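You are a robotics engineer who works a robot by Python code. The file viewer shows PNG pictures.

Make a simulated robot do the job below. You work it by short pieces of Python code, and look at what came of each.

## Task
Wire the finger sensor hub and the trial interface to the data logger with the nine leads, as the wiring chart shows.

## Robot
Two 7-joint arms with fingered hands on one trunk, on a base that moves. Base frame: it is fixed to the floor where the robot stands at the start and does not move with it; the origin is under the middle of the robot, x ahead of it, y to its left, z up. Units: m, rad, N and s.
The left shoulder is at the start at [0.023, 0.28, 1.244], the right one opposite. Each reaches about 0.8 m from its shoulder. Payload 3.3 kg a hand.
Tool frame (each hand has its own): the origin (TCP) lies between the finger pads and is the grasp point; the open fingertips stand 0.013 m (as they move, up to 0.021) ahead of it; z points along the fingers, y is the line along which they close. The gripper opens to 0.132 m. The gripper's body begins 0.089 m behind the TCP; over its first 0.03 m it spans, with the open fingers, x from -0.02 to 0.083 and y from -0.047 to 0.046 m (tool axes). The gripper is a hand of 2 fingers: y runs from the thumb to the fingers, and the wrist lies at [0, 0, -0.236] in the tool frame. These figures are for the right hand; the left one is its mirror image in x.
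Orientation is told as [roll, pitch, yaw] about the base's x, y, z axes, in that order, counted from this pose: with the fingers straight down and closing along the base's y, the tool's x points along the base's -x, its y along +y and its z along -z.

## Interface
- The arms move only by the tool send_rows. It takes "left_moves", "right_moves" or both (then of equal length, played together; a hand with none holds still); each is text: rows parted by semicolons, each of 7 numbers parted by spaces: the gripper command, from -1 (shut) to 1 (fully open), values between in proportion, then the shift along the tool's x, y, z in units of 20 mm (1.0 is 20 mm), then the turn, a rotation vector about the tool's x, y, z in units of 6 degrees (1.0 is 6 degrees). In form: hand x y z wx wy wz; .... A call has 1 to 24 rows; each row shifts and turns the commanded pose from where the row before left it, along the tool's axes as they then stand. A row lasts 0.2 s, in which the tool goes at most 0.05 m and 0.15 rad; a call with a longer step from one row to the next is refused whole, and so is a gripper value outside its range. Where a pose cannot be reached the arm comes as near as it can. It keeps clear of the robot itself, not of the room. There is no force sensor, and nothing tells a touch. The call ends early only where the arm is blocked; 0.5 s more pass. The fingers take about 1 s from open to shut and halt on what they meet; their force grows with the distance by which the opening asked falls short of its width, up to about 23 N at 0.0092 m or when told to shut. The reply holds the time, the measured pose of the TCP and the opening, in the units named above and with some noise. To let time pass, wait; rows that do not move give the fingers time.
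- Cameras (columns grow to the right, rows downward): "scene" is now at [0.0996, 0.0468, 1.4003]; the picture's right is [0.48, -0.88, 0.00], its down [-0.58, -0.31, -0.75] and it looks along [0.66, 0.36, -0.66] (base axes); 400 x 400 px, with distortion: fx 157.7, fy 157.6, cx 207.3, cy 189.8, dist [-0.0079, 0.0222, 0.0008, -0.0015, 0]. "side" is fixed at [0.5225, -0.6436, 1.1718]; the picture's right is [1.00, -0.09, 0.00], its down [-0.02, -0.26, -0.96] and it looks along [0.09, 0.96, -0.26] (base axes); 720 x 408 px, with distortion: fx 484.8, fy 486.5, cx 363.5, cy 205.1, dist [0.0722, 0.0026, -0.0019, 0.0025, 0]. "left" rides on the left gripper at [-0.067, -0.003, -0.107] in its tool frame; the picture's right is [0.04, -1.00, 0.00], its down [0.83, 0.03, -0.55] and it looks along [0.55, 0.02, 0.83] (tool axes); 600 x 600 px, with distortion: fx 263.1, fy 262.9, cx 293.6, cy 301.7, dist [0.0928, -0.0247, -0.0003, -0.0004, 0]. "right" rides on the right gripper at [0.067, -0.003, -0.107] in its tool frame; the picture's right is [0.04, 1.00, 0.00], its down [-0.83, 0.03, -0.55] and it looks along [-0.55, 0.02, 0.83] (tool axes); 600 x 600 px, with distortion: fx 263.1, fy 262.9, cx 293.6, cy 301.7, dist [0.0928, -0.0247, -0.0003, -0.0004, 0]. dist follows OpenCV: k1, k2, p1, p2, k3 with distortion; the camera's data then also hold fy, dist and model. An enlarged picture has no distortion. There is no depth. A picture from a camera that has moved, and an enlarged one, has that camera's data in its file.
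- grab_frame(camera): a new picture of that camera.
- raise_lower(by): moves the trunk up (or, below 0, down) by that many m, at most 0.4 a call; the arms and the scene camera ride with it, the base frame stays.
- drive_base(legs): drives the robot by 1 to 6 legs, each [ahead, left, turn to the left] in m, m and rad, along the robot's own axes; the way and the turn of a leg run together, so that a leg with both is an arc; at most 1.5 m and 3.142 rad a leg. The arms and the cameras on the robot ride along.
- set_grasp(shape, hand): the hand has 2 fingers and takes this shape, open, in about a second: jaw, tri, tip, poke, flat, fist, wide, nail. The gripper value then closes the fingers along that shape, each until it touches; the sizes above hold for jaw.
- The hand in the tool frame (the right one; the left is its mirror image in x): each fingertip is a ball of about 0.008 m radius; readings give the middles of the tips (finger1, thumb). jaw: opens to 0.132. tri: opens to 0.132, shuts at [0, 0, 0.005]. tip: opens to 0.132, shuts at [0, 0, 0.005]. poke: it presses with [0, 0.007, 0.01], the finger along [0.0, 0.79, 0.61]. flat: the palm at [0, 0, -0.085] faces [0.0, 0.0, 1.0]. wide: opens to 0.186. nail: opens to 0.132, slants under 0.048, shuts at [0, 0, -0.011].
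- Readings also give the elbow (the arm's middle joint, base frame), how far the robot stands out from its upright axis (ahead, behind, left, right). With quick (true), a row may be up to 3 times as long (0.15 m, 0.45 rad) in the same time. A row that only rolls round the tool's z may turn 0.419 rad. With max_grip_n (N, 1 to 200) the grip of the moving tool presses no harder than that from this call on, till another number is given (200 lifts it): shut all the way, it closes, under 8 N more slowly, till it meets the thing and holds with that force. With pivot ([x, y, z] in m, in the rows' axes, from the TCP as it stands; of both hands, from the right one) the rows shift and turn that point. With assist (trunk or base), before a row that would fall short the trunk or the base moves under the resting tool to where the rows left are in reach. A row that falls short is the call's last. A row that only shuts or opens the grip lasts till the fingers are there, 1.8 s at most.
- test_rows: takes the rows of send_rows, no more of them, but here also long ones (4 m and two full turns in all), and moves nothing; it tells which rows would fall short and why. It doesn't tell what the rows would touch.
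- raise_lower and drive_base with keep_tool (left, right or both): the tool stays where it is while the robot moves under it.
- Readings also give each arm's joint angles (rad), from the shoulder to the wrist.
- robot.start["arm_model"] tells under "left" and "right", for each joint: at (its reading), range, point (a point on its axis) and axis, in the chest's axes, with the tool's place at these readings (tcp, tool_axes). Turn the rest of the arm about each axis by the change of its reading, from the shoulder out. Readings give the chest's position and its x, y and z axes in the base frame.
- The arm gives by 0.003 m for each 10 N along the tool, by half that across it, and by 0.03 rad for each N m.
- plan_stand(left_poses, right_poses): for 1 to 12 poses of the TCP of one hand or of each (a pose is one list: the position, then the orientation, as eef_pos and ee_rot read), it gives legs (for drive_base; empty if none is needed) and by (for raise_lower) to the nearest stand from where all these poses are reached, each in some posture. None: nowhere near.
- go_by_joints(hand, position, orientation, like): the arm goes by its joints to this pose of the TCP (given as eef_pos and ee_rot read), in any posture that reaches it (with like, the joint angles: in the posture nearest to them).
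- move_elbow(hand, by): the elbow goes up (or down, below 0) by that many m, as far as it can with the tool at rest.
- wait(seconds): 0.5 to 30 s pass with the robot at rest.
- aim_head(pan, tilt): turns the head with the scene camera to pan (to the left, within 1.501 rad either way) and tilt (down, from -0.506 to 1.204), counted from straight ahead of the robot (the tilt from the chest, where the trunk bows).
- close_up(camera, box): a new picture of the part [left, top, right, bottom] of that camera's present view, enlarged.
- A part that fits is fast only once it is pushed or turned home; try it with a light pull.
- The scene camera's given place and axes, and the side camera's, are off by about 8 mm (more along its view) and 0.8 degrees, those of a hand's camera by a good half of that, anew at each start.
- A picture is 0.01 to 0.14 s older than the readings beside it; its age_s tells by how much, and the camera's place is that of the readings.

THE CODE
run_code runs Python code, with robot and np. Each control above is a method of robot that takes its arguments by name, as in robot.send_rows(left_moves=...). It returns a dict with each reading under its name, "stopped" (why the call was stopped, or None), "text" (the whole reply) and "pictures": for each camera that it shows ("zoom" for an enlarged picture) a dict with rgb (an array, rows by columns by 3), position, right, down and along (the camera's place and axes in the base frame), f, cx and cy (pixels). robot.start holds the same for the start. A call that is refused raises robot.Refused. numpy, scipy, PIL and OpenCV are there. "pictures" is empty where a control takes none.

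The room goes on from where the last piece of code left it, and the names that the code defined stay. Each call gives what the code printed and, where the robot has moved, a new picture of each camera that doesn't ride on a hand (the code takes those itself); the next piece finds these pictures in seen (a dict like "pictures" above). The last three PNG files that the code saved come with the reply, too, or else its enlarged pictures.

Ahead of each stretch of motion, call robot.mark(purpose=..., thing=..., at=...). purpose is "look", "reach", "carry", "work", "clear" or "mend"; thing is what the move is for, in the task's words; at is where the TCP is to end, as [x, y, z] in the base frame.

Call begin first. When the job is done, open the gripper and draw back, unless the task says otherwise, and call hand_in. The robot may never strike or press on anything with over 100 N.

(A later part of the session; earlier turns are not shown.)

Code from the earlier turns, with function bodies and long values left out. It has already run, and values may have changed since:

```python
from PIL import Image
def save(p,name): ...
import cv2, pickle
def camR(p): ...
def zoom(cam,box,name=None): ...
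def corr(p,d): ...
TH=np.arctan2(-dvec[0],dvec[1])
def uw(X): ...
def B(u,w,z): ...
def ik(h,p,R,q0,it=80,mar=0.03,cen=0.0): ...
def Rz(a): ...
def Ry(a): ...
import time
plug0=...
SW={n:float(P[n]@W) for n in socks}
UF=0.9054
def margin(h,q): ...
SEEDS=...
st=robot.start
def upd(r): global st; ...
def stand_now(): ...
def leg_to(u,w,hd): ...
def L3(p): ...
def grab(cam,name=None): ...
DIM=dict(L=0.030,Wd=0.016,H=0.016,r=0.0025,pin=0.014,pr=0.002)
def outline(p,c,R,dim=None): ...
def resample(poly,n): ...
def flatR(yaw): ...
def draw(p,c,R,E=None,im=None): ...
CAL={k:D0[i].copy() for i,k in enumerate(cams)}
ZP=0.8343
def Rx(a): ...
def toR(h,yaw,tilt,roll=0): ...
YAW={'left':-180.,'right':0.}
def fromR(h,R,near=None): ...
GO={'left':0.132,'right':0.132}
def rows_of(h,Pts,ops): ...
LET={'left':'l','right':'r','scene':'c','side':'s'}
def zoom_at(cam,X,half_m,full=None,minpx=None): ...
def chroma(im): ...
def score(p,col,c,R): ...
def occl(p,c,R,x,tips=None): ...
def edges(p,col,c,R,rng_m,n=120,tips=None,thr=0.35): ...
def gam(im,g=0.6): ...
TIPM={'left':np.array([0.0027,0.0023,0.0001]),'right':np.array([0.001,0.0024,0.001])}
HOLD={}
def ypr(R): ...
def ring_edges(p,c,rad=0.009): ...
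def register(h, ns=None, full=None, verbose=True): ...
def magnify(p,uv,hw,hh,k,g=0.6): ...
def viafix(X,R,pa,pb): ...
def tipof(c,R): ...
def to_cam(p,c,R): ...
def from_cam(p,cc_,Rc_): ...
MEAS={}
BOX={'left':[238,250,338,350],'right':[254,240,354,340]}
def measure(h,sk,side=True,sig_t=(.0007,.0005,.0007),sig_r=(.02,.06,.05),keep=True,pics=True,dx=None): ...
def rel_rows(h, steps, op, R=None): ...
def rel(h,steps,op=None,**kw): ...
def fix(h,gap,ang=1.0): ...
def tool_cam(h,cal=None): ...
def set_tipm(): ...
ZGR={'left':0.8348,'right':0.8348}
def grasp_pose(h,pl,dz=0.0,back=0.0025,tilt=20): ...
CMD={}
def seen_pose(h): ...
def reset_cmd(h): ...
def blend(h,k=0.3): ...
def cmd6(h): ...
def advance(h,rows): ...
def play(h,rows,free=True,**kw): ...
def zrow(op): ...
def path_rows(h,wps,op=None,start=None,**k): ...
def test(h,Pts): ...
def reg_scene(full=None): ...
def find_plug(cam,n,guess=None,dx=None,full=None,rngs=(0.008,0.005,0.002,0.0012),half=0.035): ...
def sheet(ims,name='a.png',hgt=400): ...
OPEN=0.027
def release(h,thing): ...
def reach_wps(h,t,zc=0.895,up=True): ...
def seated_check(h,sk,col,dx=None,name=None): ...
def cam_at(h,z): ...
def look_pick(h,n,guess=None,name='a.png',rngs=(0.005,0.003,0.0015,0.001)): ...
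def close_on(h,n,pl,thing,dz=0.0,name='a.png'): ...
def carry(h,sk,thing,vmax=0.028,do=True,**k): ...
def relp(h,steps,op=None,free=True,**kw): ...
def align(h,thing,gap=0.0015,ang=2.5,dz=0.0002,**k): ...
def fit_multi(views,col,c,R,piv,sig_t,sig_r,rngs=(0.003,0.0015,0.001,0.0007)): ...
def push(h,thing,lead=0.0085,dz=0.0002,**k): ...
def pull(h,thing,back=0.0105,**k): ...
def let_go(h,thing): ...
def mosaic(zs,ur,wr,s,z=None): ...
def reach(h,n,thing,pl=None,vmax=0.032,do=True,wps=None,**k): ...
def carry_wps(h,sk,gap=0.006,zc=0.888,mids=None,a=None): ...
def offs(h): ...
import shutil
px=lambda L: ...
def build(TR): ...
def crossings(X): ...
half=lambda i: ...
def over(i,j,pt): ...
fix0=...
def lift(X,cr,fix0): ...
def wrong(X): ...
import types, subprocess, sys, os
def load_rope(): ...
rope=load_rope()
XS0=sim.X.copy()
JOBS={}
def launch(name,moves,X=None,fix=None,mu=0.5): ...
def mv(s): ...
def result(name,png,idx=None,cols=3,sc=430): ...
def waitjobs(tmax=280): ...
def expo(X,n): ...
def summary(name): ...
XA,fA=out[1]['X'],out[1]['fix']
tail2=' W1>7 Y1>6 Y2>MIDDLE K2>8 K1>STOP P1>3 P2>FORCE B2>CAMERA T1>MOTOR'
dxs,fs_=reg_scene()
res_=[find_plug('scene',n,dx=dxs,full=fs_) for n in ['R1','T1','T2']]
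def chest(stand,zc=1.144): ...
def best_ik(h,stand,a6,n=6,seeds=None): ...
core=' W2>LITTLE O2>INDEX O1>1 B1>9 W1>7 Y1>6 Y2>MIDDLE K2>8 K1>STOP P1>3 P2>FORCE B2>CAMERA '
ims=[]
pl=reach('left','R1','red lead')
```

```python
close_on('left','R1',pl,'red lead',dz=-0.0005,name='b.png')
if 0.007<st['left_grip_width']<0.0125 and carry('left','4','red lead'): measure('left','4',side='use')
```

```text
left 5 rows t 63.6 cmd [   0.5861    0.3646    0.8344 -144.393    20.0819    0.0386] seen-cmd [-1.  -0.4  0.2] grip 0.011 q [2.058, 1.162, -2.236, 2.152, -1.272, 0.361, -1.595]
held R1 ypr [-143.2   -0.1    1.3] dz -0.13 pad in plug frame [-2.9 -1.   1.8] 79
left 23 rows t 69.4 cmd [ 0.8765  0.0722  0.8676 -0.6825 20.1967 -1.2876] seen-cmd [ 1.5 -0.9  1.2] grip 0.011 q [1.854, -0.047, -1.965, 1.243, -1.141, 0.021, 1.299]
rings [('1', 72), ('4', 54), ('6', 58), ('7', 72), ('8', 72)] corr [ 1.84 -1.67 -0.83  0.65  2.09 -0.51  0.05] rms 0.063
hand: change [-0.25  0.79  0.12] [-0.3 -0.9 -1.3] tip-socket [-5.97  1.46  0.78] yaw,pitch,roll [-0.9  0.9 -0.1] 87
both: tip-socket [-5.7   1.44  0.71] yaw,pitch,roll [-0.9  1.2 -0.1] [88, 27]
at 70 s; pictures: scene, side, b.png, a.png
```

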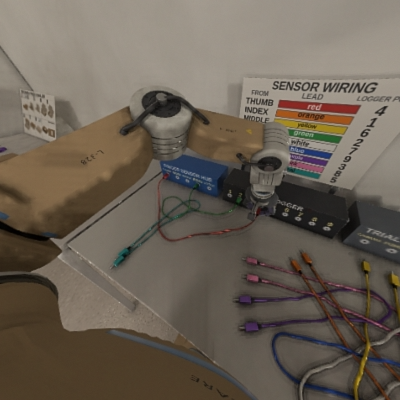

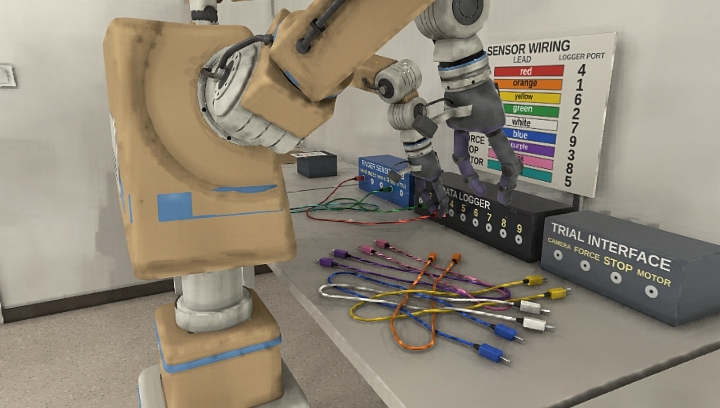

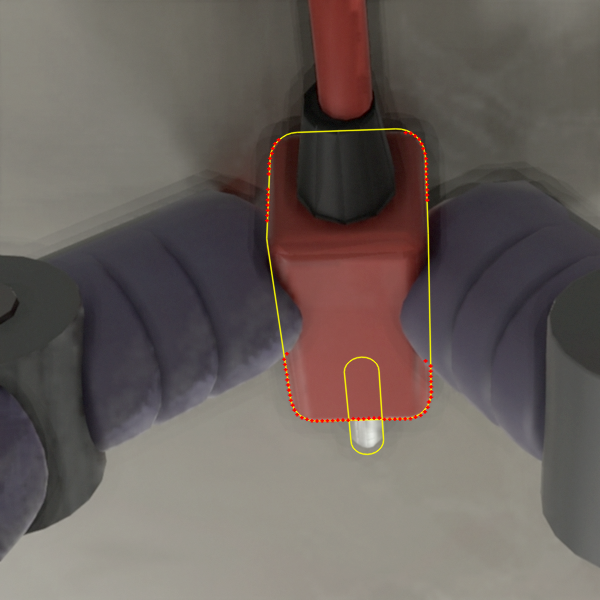

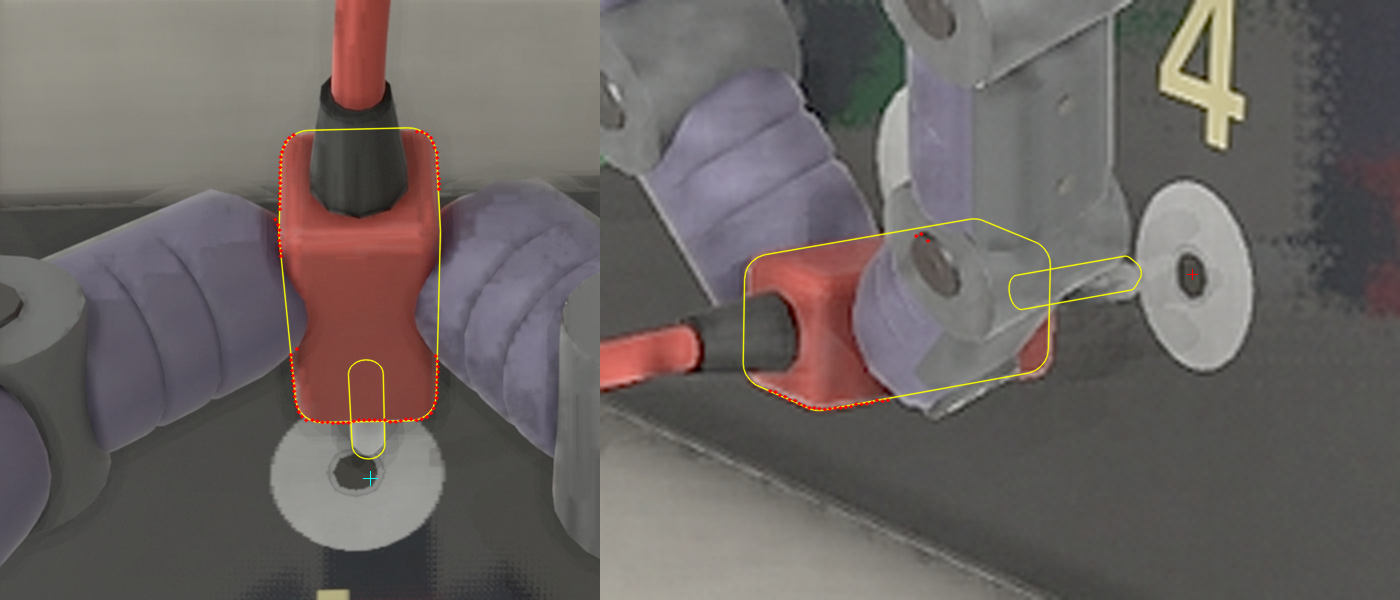

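```python
DZ=0.0005
def plug_in(h,thing,side='use',tol=0.0012):
    o=offs(h)
    if np.hypot(o[1],o[2]-DZ)>0.0008 or o[0]<-0.008 or np.abs(ypr(MEAS[h]['R'])[:2]).max()>3.5:
        align(h,thing,side=side,gap=0.002,dz=DZ,ang=3.0); shutil.copy('a.png','c.png'); o=offs(h)
    if np.hypot(o[1],o[2]-DZ)>tol: print('not centred',o*1000); return False
    push(h,thing,side=side,dz=DZ); o=offs(h)
    if o[0]<0.0126: print('not home',o*1000); return False
    dep=pull(h,thing,pics=False,side=side)
    if dep<0.0125: print('came loose',dep); return False
    let_go(h,thing); return True
print(plug_in('left','red lead'))
```

```text
align [ 3.7  -1.44 -0.21] [0. 0. 0.]
left 2 rows t 70.2 cmd [ 0.8804  0.0709  0.8673 -0.687  20.1854 -1.2371] seen-cmd [ 0.8  0.7 -0.2] grip 0.011 q [1.848, -0.056, -1.97, 1.213, -1.136, 0.031, 1.283]
rings [('1', 72), ('4', 48), ('6', 65), ('7', 72), ('8', 72)] corr [ 0.42 -1.26  0.1   0.12  1.5  -2.22  0.05] rms 0.06
hand: change [-0.23  0.02  0.15] [-0.2 -0.  -0.3] tip-socket [-2.33  0.34  0.44] yaw,pitch,roll [-1.2  1.2 -0.3] 92
both: tip-socket [-2.14  0.35  0.36] yaw,pitch,roll [-1.1  1.3 -0.2] [92, 24]
left 7 rows t 72.3 cmd [ 0.9046  0.0702  0.868  -0.687  20.1854 -1.2371] seen-cmd [-6.2  0.1 -1.3] grip 0.0121 q [1.827, -0.113, -2.009, 1.035, -1.117, 0.113, 1.18]
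rings [('1', 72), ('2', 44), ('6', 72), ('7', 72)] corr [ 0.74 -1.38 -0.55 -0.27  1.12 -2.77  0.05] rms 0.06
hand: change [-1.98 -0.47  0.83] [ 1.2 -1.   1.4] tip-socket [13.37 -0.05  0.89] yaw,pitch,roll [0.1 1.6 0.9] 82
both: tip-socket [13.41 -0.03  0.77] yaw,pitch,roll [0.2 1.4 1.1] [82, 28]
left 3 rows t 73.4 cmd [ 0.8941  0.0702  0.868  -0.687  20.1854 -1.2371] seen-cmd [ 2.8  0.2 -0.2] grip 0.0108 q [1.836, -0.086, -1.988, 1.108, -1.124, 0.066, 1.218]
rings [('1', 72), ('2', 44), ('6', 72), ('7', 72)] corr [ 1.62 -0.79 -0.15  0.3   1.71 -1.76  0.05] rms 0.06
hand: change [ 1.    0.1  -0.26] [-0.1  1.4 -0.8] tip-socket [12.75 -0.04  0.92] yaw,pitch,roll [-0.4  0.8  1. ] 81
both: tip-socket [13.28 -0.01  0.81] yaw,pitch,roll [-0.3  1.4  1.3] [82, 24]
left 2 rows t 74.7 cmd [ 0.8944  0.0704  0.868  -0.6444 20.1695 -1.1813] seen-cmd [ 1.   0.9 -0.1] grip 0.0265 q [1.836, -0.086, -1.988, 1.108, -1.126, 0.068, 1.22]
seated 4 centre-socket [-14.59   0.32   0.35] ypr [-0.4  1.1  2.1] 137
True
at 75 s; pictures: scene, side, c.png, a.png, b.png
```

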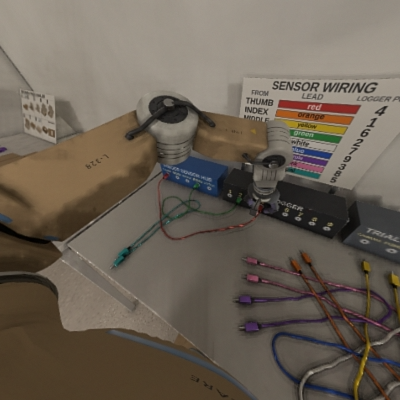

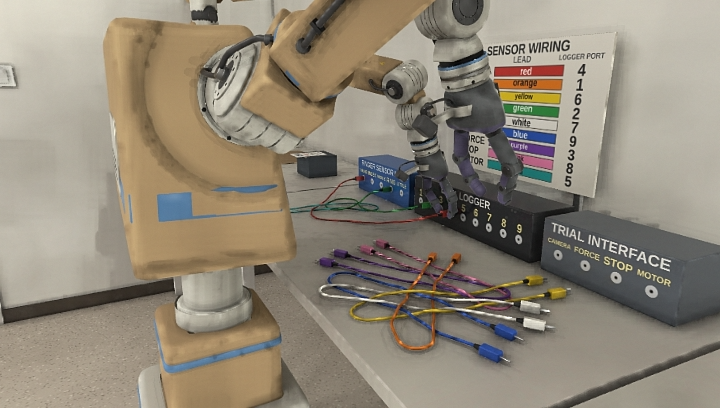

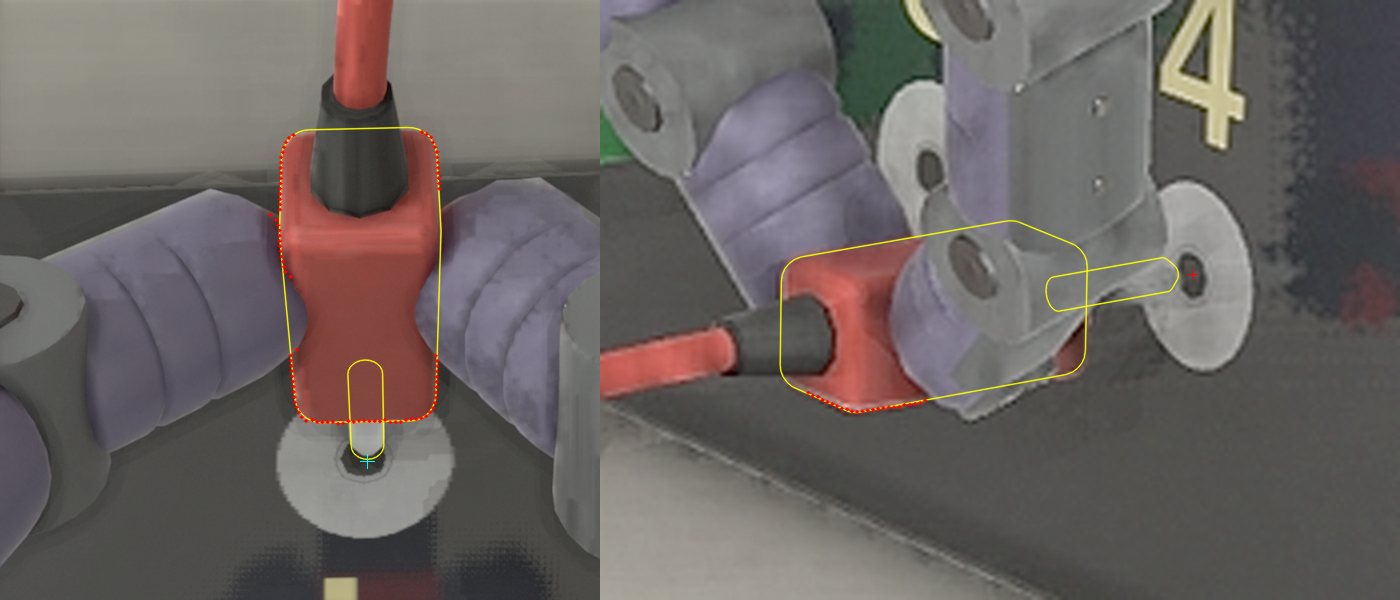

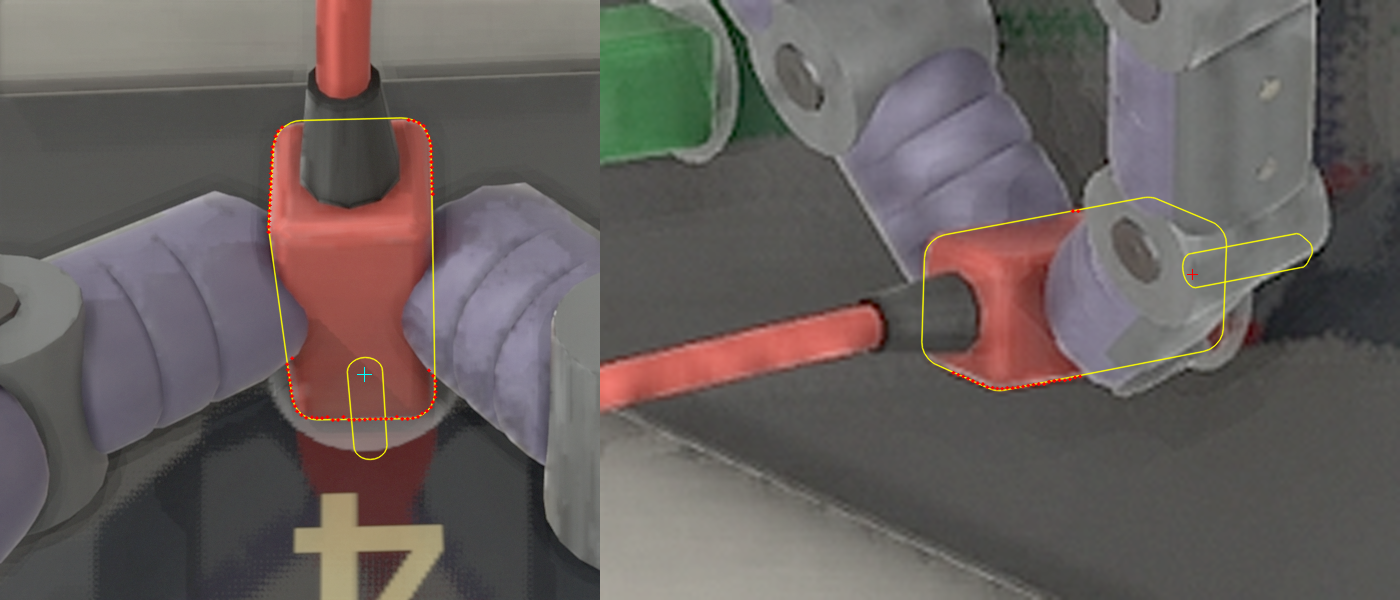

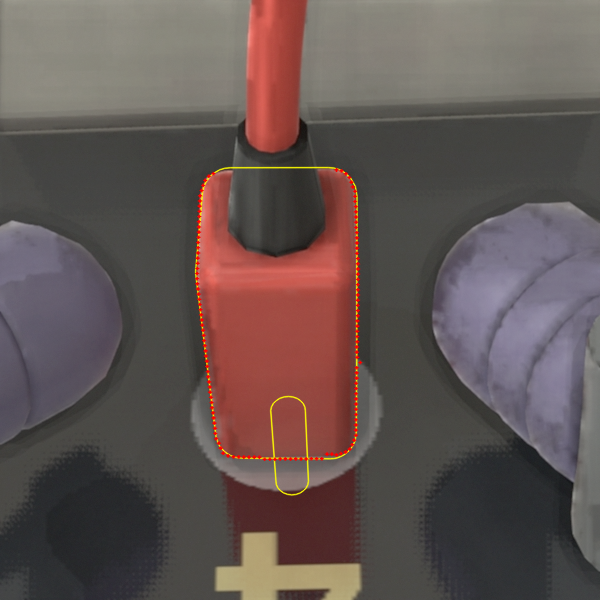

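```python
dxs,fs_=reg_scene()
z1=zoom_at('scene',B(0.58,0.45,ZP),0.05); Image.fromarray(cv2.resize(gam(z1['rgb'],0.7),None,fx=2,fy=2,interpolation=cv2.INTER_CUBIC)).save('b.png')
zs_=[corr(corr(zoom('scene',b_),CAL['c']),dxs) for b_ in ([70,140,270,340],[90,205,170,285],[150,170,250,270])]
Image.fromarray(mosaic(zs_,(0.48,0.92),(0.62,0.0),1500)).save('a.png')
```

```text
scene reg 8 [ 0.3  0.5  0.  -0.2 -1.2  1.2]
at 75 s; pictures: b.png, a.png
```

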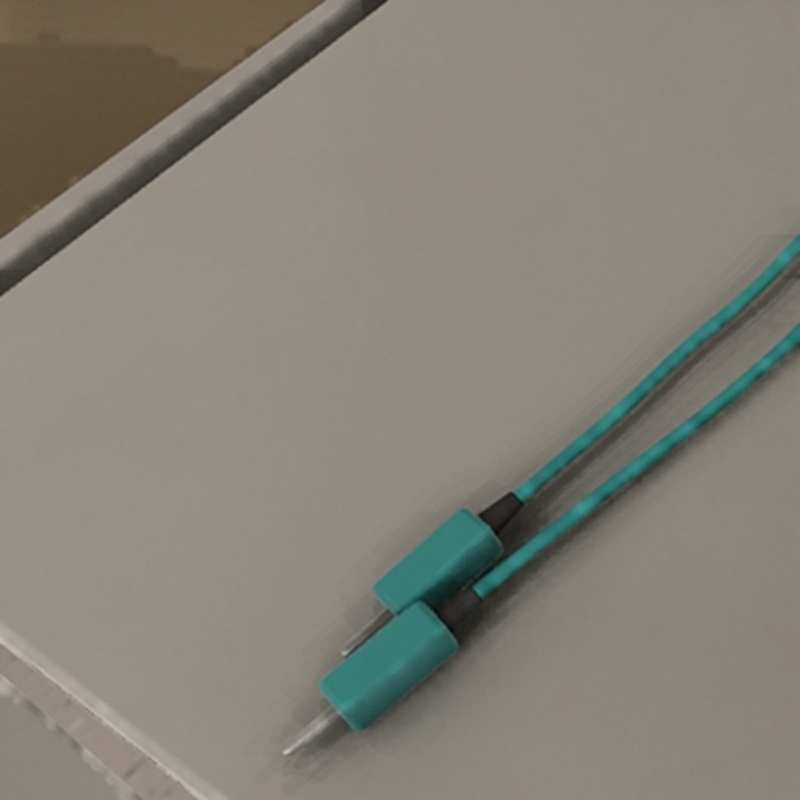

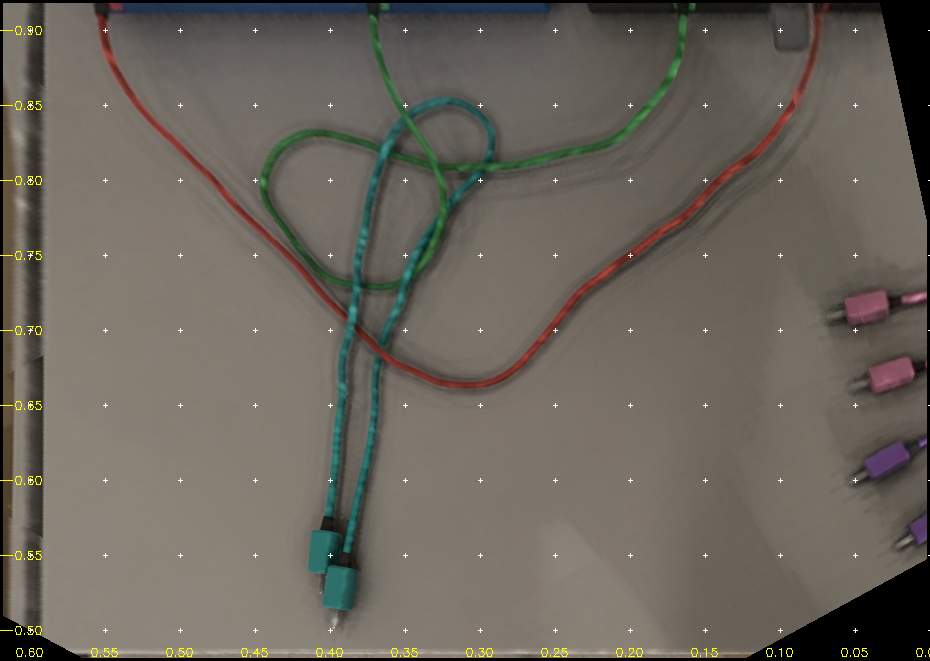

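```python
src=open('rope.py').read()
src=src.replace("job=pickle.load(open(sys.argv[1],'rb')); s=","job=pickle.load(open(sys.argv[1],'rb')); WN[RN>0.005]=job.get('pw',0.025); s="); open('rope.py','w').write(src)
def launch(name,moves,X=None,fix=None,mu=0.5,**k):
    pickle.dump(dict(X=XS0 if X is None else X,fix=fix0 if fix is None else fix,mu=mu,moves=moves,**k),open('job_'+name,'wb'))
    if os.path.exists('job_'+name+'.out'): os.remove('job_'+name+'.out')
    JOBS[name]=subprocess.Popen([sys.executable,'rope.py','job_'+name],env=dict(os.environ,OMP_NUM_THREADS='1',OPENBLAS_NUM_THREADS='1'),stderr=open('job_'+name+'.err','w'))
def waitjobs(tmax=280):
    t=time.time()
    while time.time()-t<tmax and any(j.poll() is None for j in JOBS.values()): time.sleep(1)
    run_=[k for k,j in JOBS.items() if j.poll()!=0]
    if run_: print('not finished',run_)
ims=[]; cases=[(0.5,0.5,0.01),(1.0,0.5,0.01),(1.0,0.5,0.025),(0.5,0.25,0.025),(0.7,0.35,0.012),(1.0,1.0,0.005)]
for i,(mu,mut,pw) in enumerate(cases):
    launch('c%d'%i,mv('R1>4'),mu=mu,mut=mut,pw=pw)
    if i%2: waitjobs(100)
for i,c_ in enumerate(cases):
    X=pickle.load(open('job_c%d.out'%i,'rb'))[-1]['X']; ims.append(rope.Sim(X).pic(str(c_),sc=480)[:,:330]); print(c_,X[rope.endidx('T1')[1]][:2],X[rope.endidx('T2')[1]][:2])
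Image.fromarray(np.vstack([np.hstack(ims[:3]),np.hstack(ims[3:])])).save('a.png')
```

```text
(0.5, 0.5, 0.01) [0.5667 0.4718] [0.6047 0.4384]
(1.0, 0.5, 0.01) [0.5689 0.4705] [0.5991 0.4917]
(1.0, 0.5, 0.025) [0.5674 0.4727] [0.5955 0.5091]
(0.5, 0.25, 0.025) [0.5668 0.4712] [0.6043 0.494 ]
(0.7, 0.35, 0.012) [0.5743 0.4616] [0.5978 0.4934]
(1.0, 1.0, 0.005) [0.567  0.4742] [0.5983 0.5021]
at 75 s; pictures: a.png
```

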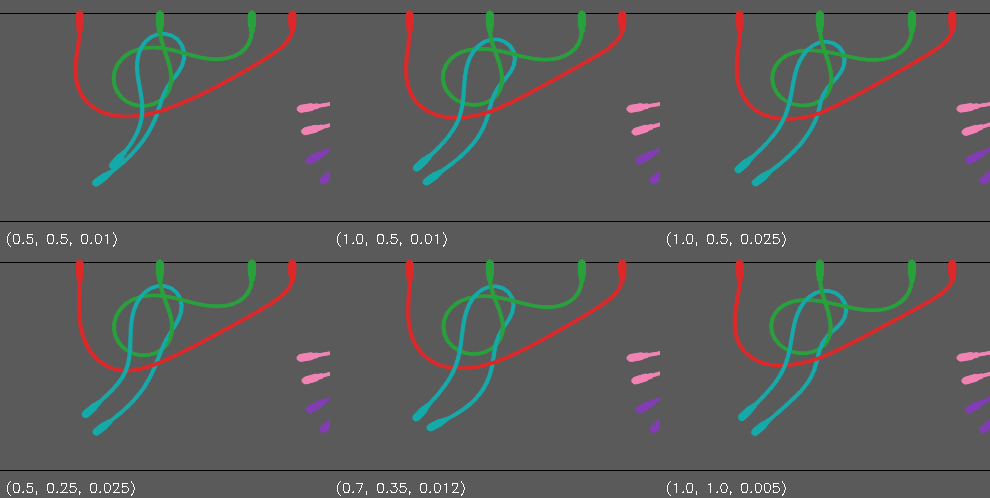

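```python
_score=score
def score(p,col,c,R):
    if col!='W': return _score(p,col,c,R)
    im=cv2.GaussianBlur(p['rgb'].astype('f4'),(0,0),0.9); o=outline(p,c,R); msk=np.zeros(im.shape[:2],'u1'); cv2.fillConvexPoly(msk,o.astype('i4'),1)
    if msk.sum()<20: return np.zeros(im.shape[:2],'f4')
    g=im.min(2); k=max(int(np.sqrt(msk.sum())*0.2)|1,5); ring=(cv2.dilate(msk,np.ones((k,k),'u1'))>0)&(msk==0)
    lo=np.percentile(g[ring],45); ins=g[(msk>0)&(g>lo+10)]; hi=np.percentile(ins,20) if len(ins)>20 else lo+30
    return (((g-lo)/max(hi-lo,10))*(np.linalg.norm(chroma(im),axis=2)<0.07)).astype('f4')
reset_cmd('right'); GO['right']=0.03
fr=grab('right'); dxr=register('right',ns=['FORCE','STOP','CAMERA','7','6','5'],full=fr)
res_=[find_plug('right',n,dx=dxr,full=fr,half=0.03) for n in ['W2','W1','B1']]
fs2=grab('side'); res_+=[find_plug('side','W2',guess=res_[0][0],full=fs2)]
sheet([r_[1] for r_ in res_]); print(cmd6('right'),cmd6('left'))
```

```text
rings [('FORCE', 72), ('STOP', 72), ('CAMERA', 38), ('7', 72), ('6', 72), ('5', 72)] corr [-0.68 -0.72  0.37 -1.33  0.38 -0.46  0.07] rms 0.033
right W2 [  0.7379  -0.351  -54.1886] moved [-3.2 -3.3  0.3] 85 0.38
right W1 [  0.771   -0.3111 -46.6311] moved [-0.  0.  0.] 95 0.13
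right B1 [  0.6872  -0.3487 -75.57  ] moved [-0.1  0.  -0.3] 103 0.04
side W2 [  0.7407  -0.348  -52.7036] moved [2.8 3.  1.5] 113 0.19
[ 0.6817 -0.3119  1.0199 -0.0862 19.985   0.0196] [ 0.8944  0.0704  0.868  -0.6444 20.1695 -1.1813]
at 75 s; pictures: a.png
```

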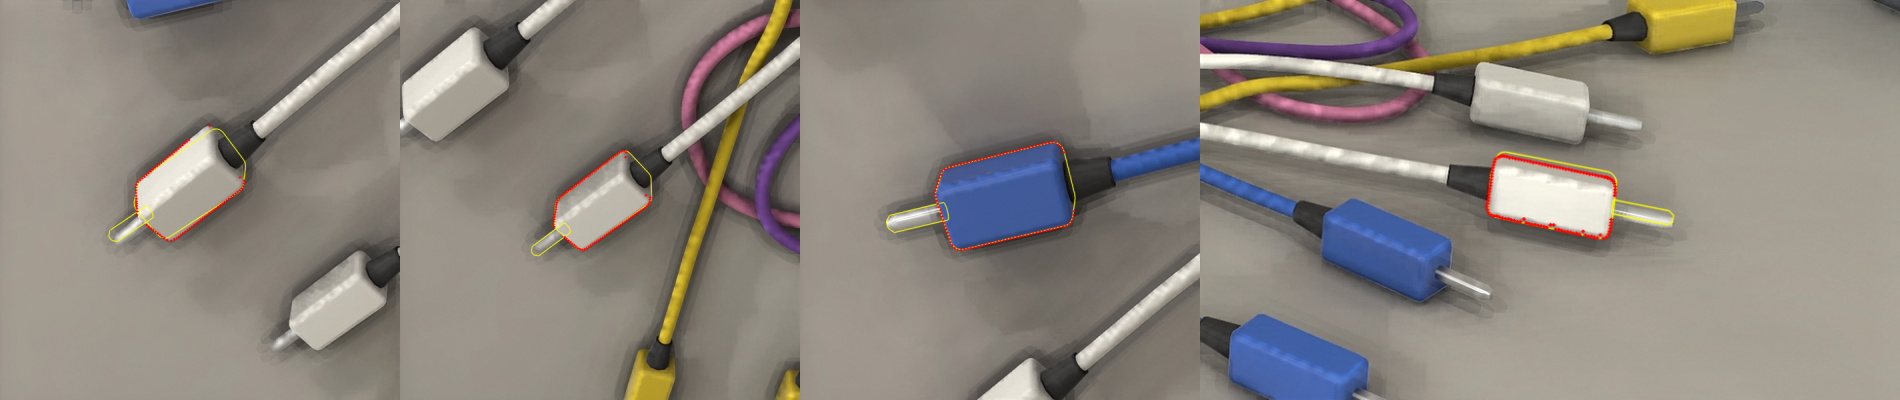

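```python
def plug6(n,cams_,guess,roll=0,pitch=0,z=None,name='a.png',rngs=(0.005,0.003,0.002,0.001),sig_t=(.005,.005,.003),sig_r=(.4,.15,.2)):
    c=B(guess[0],guess[1],ZP if z is None else z); R=flatR(np.radians(guess[2]))@Ry(-np.radians(pitch))@Rx(np.radians(roll)); vw=[]
    for cam,dx in cams_:
        zz=zoom_at(cam,c,0.03)
        if zz is None: continue
        p=corr(zz,CAL[LET[cam]]); vw.append((p if dx is None else corr(p,dx),None,0 if cam in('left','right') else 0.001))
    c,R,Es,x=fit_multi(vw,n[0],c,R,c,sig_t,sig_r,rngs=rngs)
    print(n,uw(c).round(4),'dz',round((c[2]-ZP)*1000,1),'ypr',ypr(R).round(1),[len(E) for E in Es])
    if name: sheet([draw(v[0],c,R,E,gam(v[0]['rgb'],0.8)) for v,E in zip(vw,Es)],name)
    return c,R
c,R=plug6('W2',[('right',dxr),('side',None)],(0.7395,-0.349,-53))
c1,R1_=plug6('W1',[('right',dxr),('side',None)],res_[1][0],name='b.png')
```

```text
W2 [ 0.7371 -0.3511  0.8333] dz 1.7 ypr [-49.3  -2.3 -16.6] [130, 157]
W1 [ 0.7704 -0.3113  0.8327] dz 1.1 ypr [-44.4  -4.8  -3.1] [128, 120]
at 75 s; pictures: a.png, b.png
```

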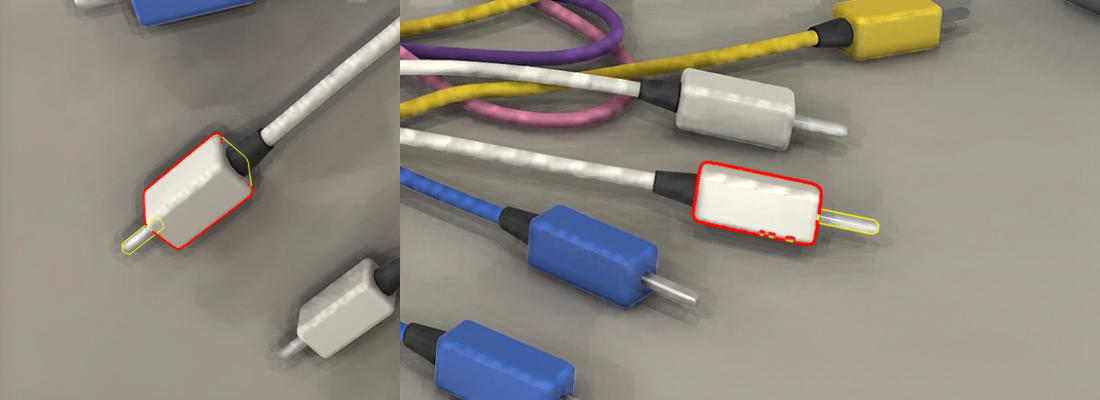

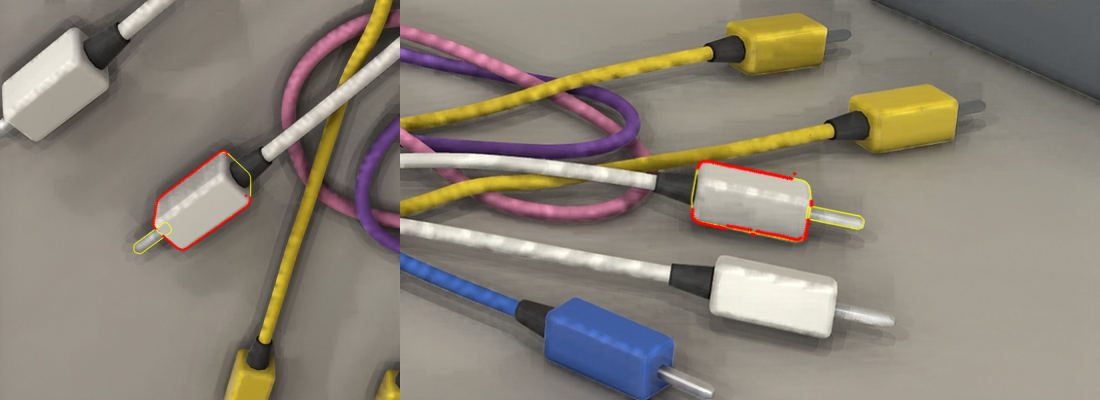

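```python
def gpose(h,c,R,back=0.0025,dz=0.0,near=None,tilt=20):
    y,pt,rl=ypr(R); y+=360*round(((YAW[h] if near is None else near)-y)/360); tl=tilt+np.clip(pt,-10,10)
    Rt=toR(h,y,tl); gp=c-back*R[:,0]; a=np.r_[uw(gp-Rt@TIPM[h]),y,tl,0]; a[2]=ZGR[h]+max(0,gp[2]-ZP-0.001)+dz; return a
def tool_for(h,tipX,yaw=0,pitch=0):
    H=HOLD[h]; best=None
    for rl in np.radians(np.arange(-60,60.1,0.25)):
        Rp=Rz(TH+np.radians(yaw))@Ry(-np.radians(pitch))@Rx(rl); R=Rp@H['R'].T; e=abs(R[2,1])
        if best is None or e<best[0]: best=(e,Rp,R)
    _,Rp,R=best; c=tipX-Rp[:,0]*(DIM['L']/2+DIM['pin']); p=c-R@H['c']; return np.r_[uw(p),fromR(h,R,near=0)]
def look6(h,n,c,R,name='b.png',rngs=(0.005,0.003,0.0015,0.001),sig_t=(.004,.004,.0012),sig_r=(.1,.03,.08),back=0.0025):
    z=zoom(h,[BOX[h][0]-25,BOX[h][1]-35,BOX[h][2]+25,BOX[h][3]+15]); p=cam_at(h,z)
    c,R,Es,x=fit_multi([(p,None,0)],n[0],c,R,c,sig_t,sig_r,rngs=rngs)
    t=gpose(h,c,R,back=back); a=cmd6(h); d=flatR(np.radians(t[3])).T@B(*(t-a)[:3])
    print('plug',uw(c).round(4),'dz',round((c[2]-ZP)*1000,1),'ypr',ypr(R).round(1),'shift along,across,up',(d*1000).round(1),'yaw,tilt',(t-a)[3:5].round(1),len(Es[0]))
    if name: Image.fromarray(draw(p,c,R,Es[0],gam(p['rgb'],0.7))).save(name)
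    return c,R
def close6(h,n,c,R,thing,dz=0.0,name='b.png',back=0.0025,sig_r=(.15,.04,.08)):
    t=gpose(h,c,R,dz=dz,back=back); a=cmd6(h)
    if abs(t[4]-a[4])<3: t[4]=a[4]
    if abs(t[3]-a[3])<1.5: t[3]=a[3]
    t[5]=a[5]; robot.mark(purpose='reach',thing=thing,at=L3(B(*t[:3])))
    play(h,rows_of(h,np.array([a,t]),[0.0])+[zrow(0)]*4); return refit_hold(h,n,c,R,name,sig_r=sig_r)
def refit_hold(h,n,c,R,name='b.png',sig_t=(.002,.002,.0008),sig_r=(.15,.04,.08)):
    z=zoom(h,BOX[h]); p=cam_at(h,z); tp,tR=CMD[h]
    o=max(st[h+'_grip_width'],0.009)/2+0.0075; tips=[tp+tR@(TIPM[h]+np.array([0,s_*o,0])) for s_ in(1,-1)]
    c,R,Es,x=fit_multi([(p,tips,0)],n[0],c,R,c,sig_t,sig_r)
    HOLD[h]=dict(n=n,c=tR.T@(c-tp),R=tR.T@R); HOLD[h]['cc'],HOLD[h]['Rc']=to_cam(p,c,R)
    print('held',n,'ypr',ypr(R).round(1),'dz',round((c[2]-ZP)*1000,2),'pad in plug frame',(R.T@(tp+tR@TIPM[h]-c)*1000).round(1),len(Es[0]))
    if name: Image.fromarray(draw(p,c,R,Es[0],gam(p['rgb'],0.7))).save(name)
    return 0.007<st[h+'_grip_width']<0.0145
def play2(rl,rr):
    n=max(len(rl),len(rr)); pad=lambda r_:r_+[r_[-1].split()[0]+' 0 0 0 0 0 0']*(n-len(r_)); rl,rr=pad(rl),pad(rr)
    for i in range(0,n,24):
        r=upd(robot.send_rows(left_moves='; '.join(rl[i:i+24]),right_moves='; '.join(rr[i:i+24]))); advance('left',rl[i:i+24]); advance('right',rr[i:i+24])
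        if r.get('stopped'): reset_cmd('left'); reset_cmd('right'); print(r['text'][:300]); return
    for h in ['left','right']: e=blend(h); print(h,'t',st['clock'],'cmd',cmd6(h).round(4),'seen-cmd',e.round(1),'q',st[h+'_joint angles'])
a=cmd6('left'); rl,Pl=path_rows('left',[a+[-0.012,0,0.028,0,0,0],[0.80,0.18,0.94,-12,18,0],[0.70,0.43,0.99,-40,10,0]],OPEN,vmax=0.042)
t=gpose('right',c,R); a=cmd6('right'); m1=a+(t-a)*0.85; m1[2]=0.90
rr,Pr=path_rows('right',[m1,t+[0,0,0.022,0,0,0],t],OPEN,vmax=0.028); print(len(rl),len(rr),t)
if test('left',Pl) and test('right',Pr):
    robot.mark(purpose='reach',thing='white lead',at=L3(B(*t[:3])))
    play2(rl,rr+[zrow(OPEN)]); c,R=look6('right','W2',c,R)
    save(zoom_at('side',c,0.03),'c.png')
```

```text
12 9 [  0.7326  -0.3505   0.8356 -49.2659  17.666    0.    ]
left t 78.1 cmd [  0.7      0.4299   0.9895 -39.9591  10.0441  -0.0299] seen-cmd [ 0.  -0.2 -1.8] q [2.691, 1.14, -2.351, 1.963, -1.459, 0.45, 0.019]
right t 78.1 cmd [  0.7327  -0.35     0.8359 -49.2256  17.7113  -0.0048] seen-cmd [0.3 1.7 0.8] q [2.068, 0.675, -2.309, 2.159, -1.21, -0.183, 2.248]
plug [ 0.7381 -0.3523  0.8348] dz 3.2 ypr [-49.2  -2.9 -10.6] shift along,across,up [ 1.9 -0.5  1.2] yaw,tilt [-0.  -0.6] 64
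at 78 s; pictures: scene, side, b.png, c.png
```

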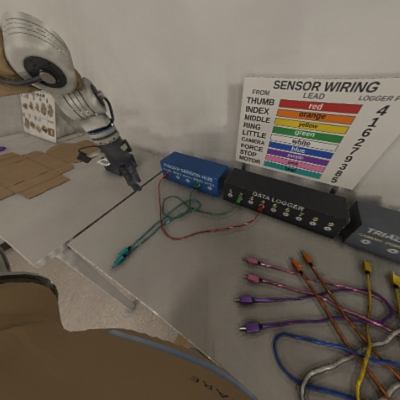

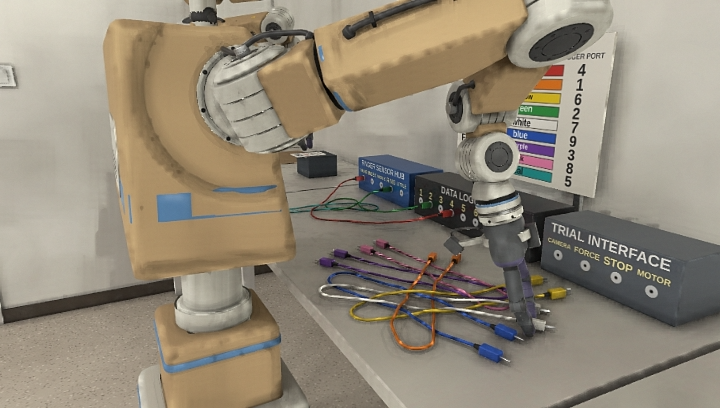

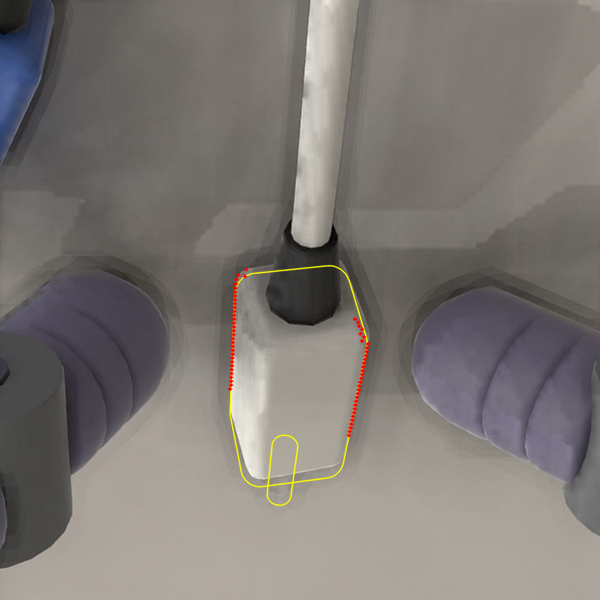

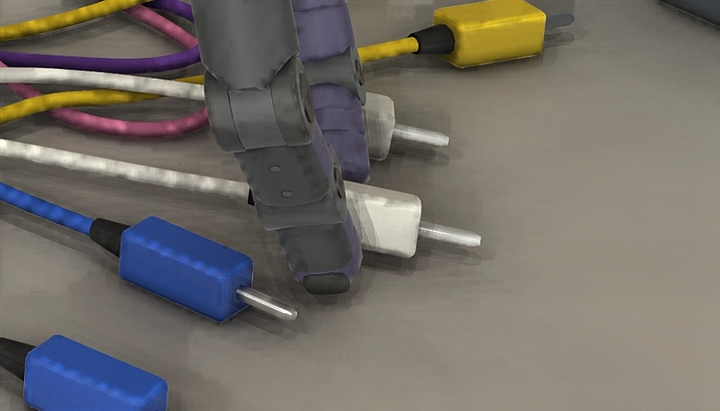

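```python
_edges=edges
def edges(p,col,c,R,rng_m,n=120,tips=None,thr=0.35):
    if col!='W': return _edges(p,col,c,R,rng_m,n,tips,thr)
    x,nn=resample(outline(p,c,R),n); sc=p['f']/((c-p['position'])@camR(p)[:,2]); rp=max(rng_m*sc,4)
    ts=np.arange(-rp-2,rp+2.01,0.5); tang=np.c_[-nn[:,1],nn[:,0]]; im=cv2.GaussianBlur(np.log(p['rgb'].astype('f4').mean(2)+20),(0,0),0.9); prof=0
    for o in (-2,0,2):
        XY=(x[:,None]+o*tang[:,None]+ts[None,:,None]*nn[:,None]).astype('f4'); prof=prof+cv2.remap(im,XY[...,0],XY[...,1],cv2.INTER_LINEAR,borderMode=cv2.BORDER_REPLICATE)/3
    H_,W_=im.shape; ok=(x[:,0]>3)&(x[:,0]<W_-4)&(x[:,1]>3)&(x[:,1]<H_-4)&~occl(p,c,R,x,tips)
    g=np.maximum(-np.gradient(prof,axis=1),0); gw=np.minimum(g,0.03+0.3*g)*np.exp(-0.5*(ts/(0.8*rp))**2); out=[]
    for i in range(n):
        k=gw[i].argmax()
        if not ok[i] or k<2 or k>len(ts)-3 or g[i,k]<0.008: continue
        w=g[i,k-2:k+3]; out.append(x[i]+(w*ts[k-2:k+3]).sum()/w.sum()*nn[i])
    return np.array(out).reshape(-1,2)
c0,R0_=B(0.7371,-0.3511,0.8333),flatR(np.radians(-49.3))@Ry(np.radians(2.3))@Rx(np.radians(-16.6))
c,R=look6('right','W2',c0,R0_,rngs=(0.003,0.002,0.001,0.0007))
```

```text
plug [ 0.7383 -0.3523  0.8333] dz 1.7 ypr [-49.3  -2.9 -14.2] shift along,across,up [ 2.1 -0.3 -0.2] yaw,tilt [-0.1 -0.6] 132
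at 78 s; pictures: b.png
```

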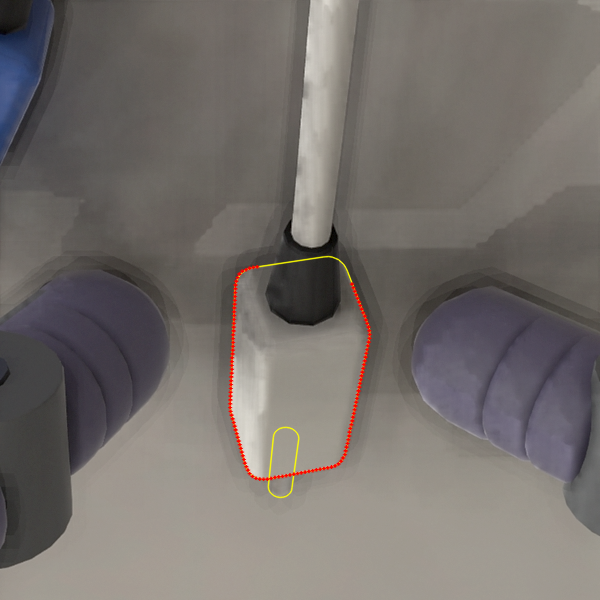

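```python
ok=close6('right','W2',c,R,'white lead',dz=-0.0004); save(zoom_at('side',c,0.03),'c.png')
def reachmap(h,stand,poses):
    return [None if (b_:=best_ik(h,stand,p_)) is None else float(b_[0]) for p_ in poses]
ins=lambda n:[UF-0.008,SW[n],0.868,0,20]
PO=[ins('LITTLE'),ins('INDEX'),ins('MIDDLE'),ins('1'),grasp_pose('right',plug0['O2']),grasp_pose('right',plug0['O1']),[0.74,-0.03,0.835,30,20],[0.76,-0.15,0.835,-80,20],[0.8,-0.25,0.835,-40,20],ins('9'),ins('7'),ins('6')]
print('LIT IDX MID 1 | O2 O1 Oa Ba Ya | 9 7 6')
for stand in [(0.355,0.27,38),(0.355,0.27,32),(0.34,0.29,35),(0.37,0.26,35),(0.355,0.22,30),(0.355,0.15,25),(0.355,0.28,25)]: print(stand,reachmap('right',stand,PO))
```

```text
right 5 rows t 79.6 cmd [  0.7339  -0.3513   0.8353 -49.1865  17.7295  -0.0114] seen-cmd [ 0.4  1.6 -0. ] grip 0.0091 q [2.068, 0.681, -2.311, 2.152, -1.208, -0.183, 2.236]
held W2 ypr [-49.9  -4.2  -4.7] dz 0.82 pad in plug frame [-2.5  0.1  0.1] 75
LIT IDX MID 1 | O2 O1 Oa Ba Ya | 9 7 6
(0.355, 0.27, 38) [0.18, 0.15, 0.19, 0.12, 0.1, 0.22, None, 0.08, 0.23, 0.4, 0.3, 0.24]
(0.355, 0.27, 32) [0.21, 0.2, 0.18, 0.17, 0.1, 0.26, None, 0.12, 0.35, 0.54, 0.38, None]
(0.34, 0.29, 35) [0.19, 0.15, 0.19, 0.14, 0.2, 0.29, None, 0.19, 0.31, 0.5, 0.44, 0.38]
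(0.37, 0.26, 35) [0.2, 0.13, 0.19, 0.16, None, 0.17, None, None, 0.25, 0.43, 0.26, 0.21]
(0.355, 0.22, 30) [0.21, None, 0.18, 0.21, None, 0.14, None, None, 0.29, 0.45, None, None]
(0.355, 0.15, 25) [0.15, None, None, 0.22, None, 0.09, None, None, 0.18, 0.07, 0.14, 0.17]
(0.355, 0.28, 25) [0.23, 0.09, 0.16, 0.21, 0.17, 0.33, None, None, 0.5, 0.63, 0.05, 0.07]
at 80 s; pictures: scene, side, b.png, c.png
```

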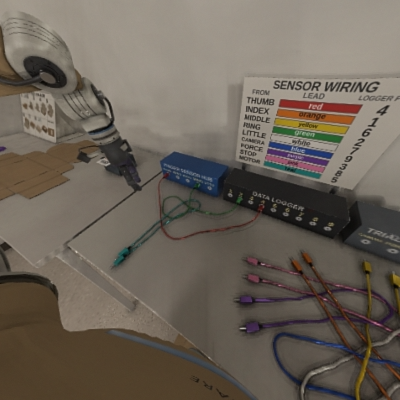

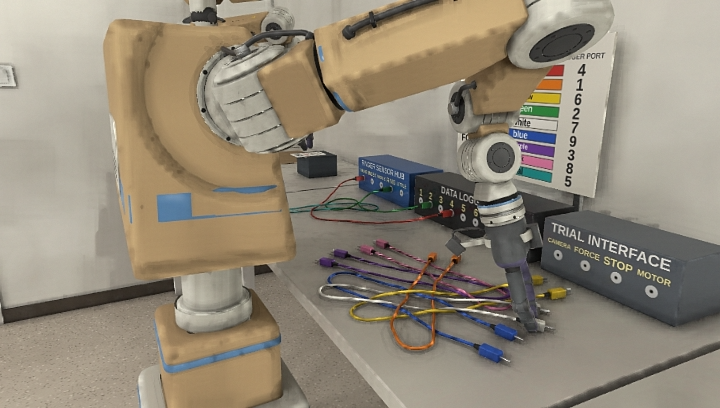

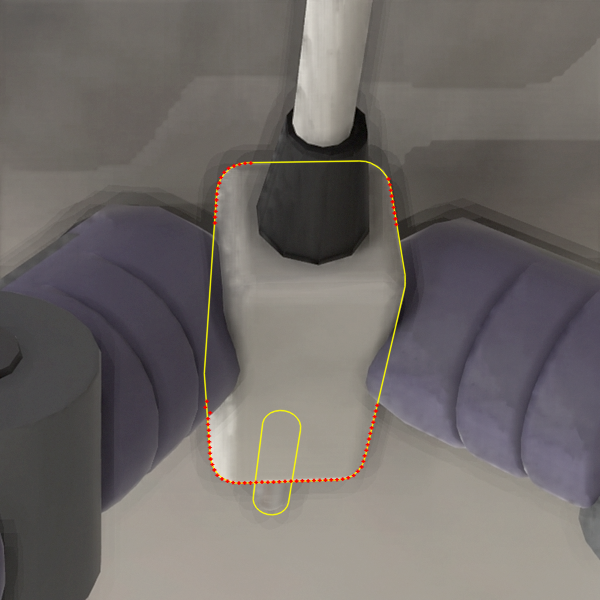

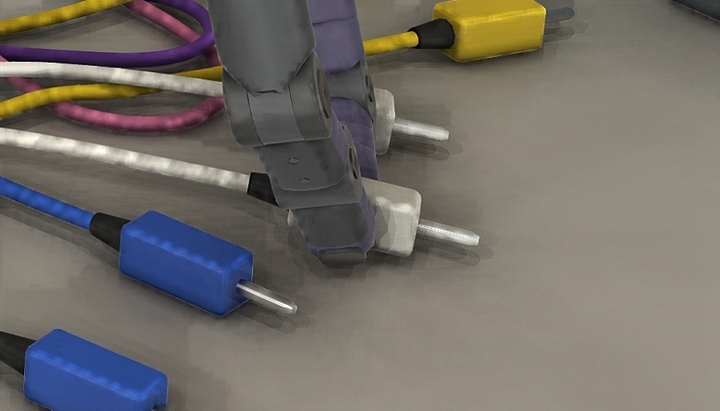

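```python
def rel_to_stand(p6,stand_to):
    # pose now that the drive to stand_to turns into p6
    u0,w0,h0=stand_now(); u1,w1,h1=stand_to; d=Rz(np.radians(h0-h1))[:2,:2]@(np.array(p6[:2])-[u1,w1])
    return np.r_[u0+d[0],w0+d[1],p6[2],p6[3]+h0-h1,p6[4],0]
def drive(stand,keep=None):
    h0=stand_now()[2]; kw={'keep_tool':keep} if keep else {}
    r=upd(robot.drive_base(legs=[leg_to(*stand)],**kw)); dh=stand_now()[2]-h0
    for h in ['left','right']:
        if keep not in(h,'both'): YAW[h]+=dh
        reset_cmd(h)
    print('stand',np.round(stand_now(),3),'t',st['clock'],'L',cmd6('left').round(3),'R',cmd6('right').round(3),'grip',st['left_grip_width'],st['right_grip_width']); return r
SC=(0.345,0.275,33)
a=cmd6('right'); p=rel_to_stand([0.80,0.245,0.908,-5,20],SC); print(p)
rows,Pts=path_rows('right',[a+[0,0,0.028,0,0,0],p],0.0,vmax=0.028)
if ok and test('right',Pts):
    robot.mark(purpose='carry',thing='white lead',at=L3(B(0.877,SW['LITTLE'],0.867)))
    play('right',rows); drive(SC)
    save(zoom('right',BOX['right']),'a.png'); save(zoom('side',[290,190,590,360]),'b.png'); save(grab('right'),'c.png')
```

```text
[  0.7256  -0.2591   0.908  -37.5171  20.       0.    ]
right 6 rows t 81.4 cmd [  0.7254  -0.2592   0.9081 -37.4757  20.0331  -0.028 ] seen-cmd [-0.9 -0.2  0.3] grip 0.0102 q [2.236, 0.426, -2.115, 2.302, -1.281, 0.024, 2.416]
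stand [ 0.346  0.265 33.141] t 83.8 L [ 0.4    0.811  0.989 -6.871 10.185 -0.154] R [ 0.797  0.246  0.909 -4.396 20.281 -0.138] grip 0.0263 0.0102
at 84 s; pictures: scene, side, a.png, b.png, c.png
```

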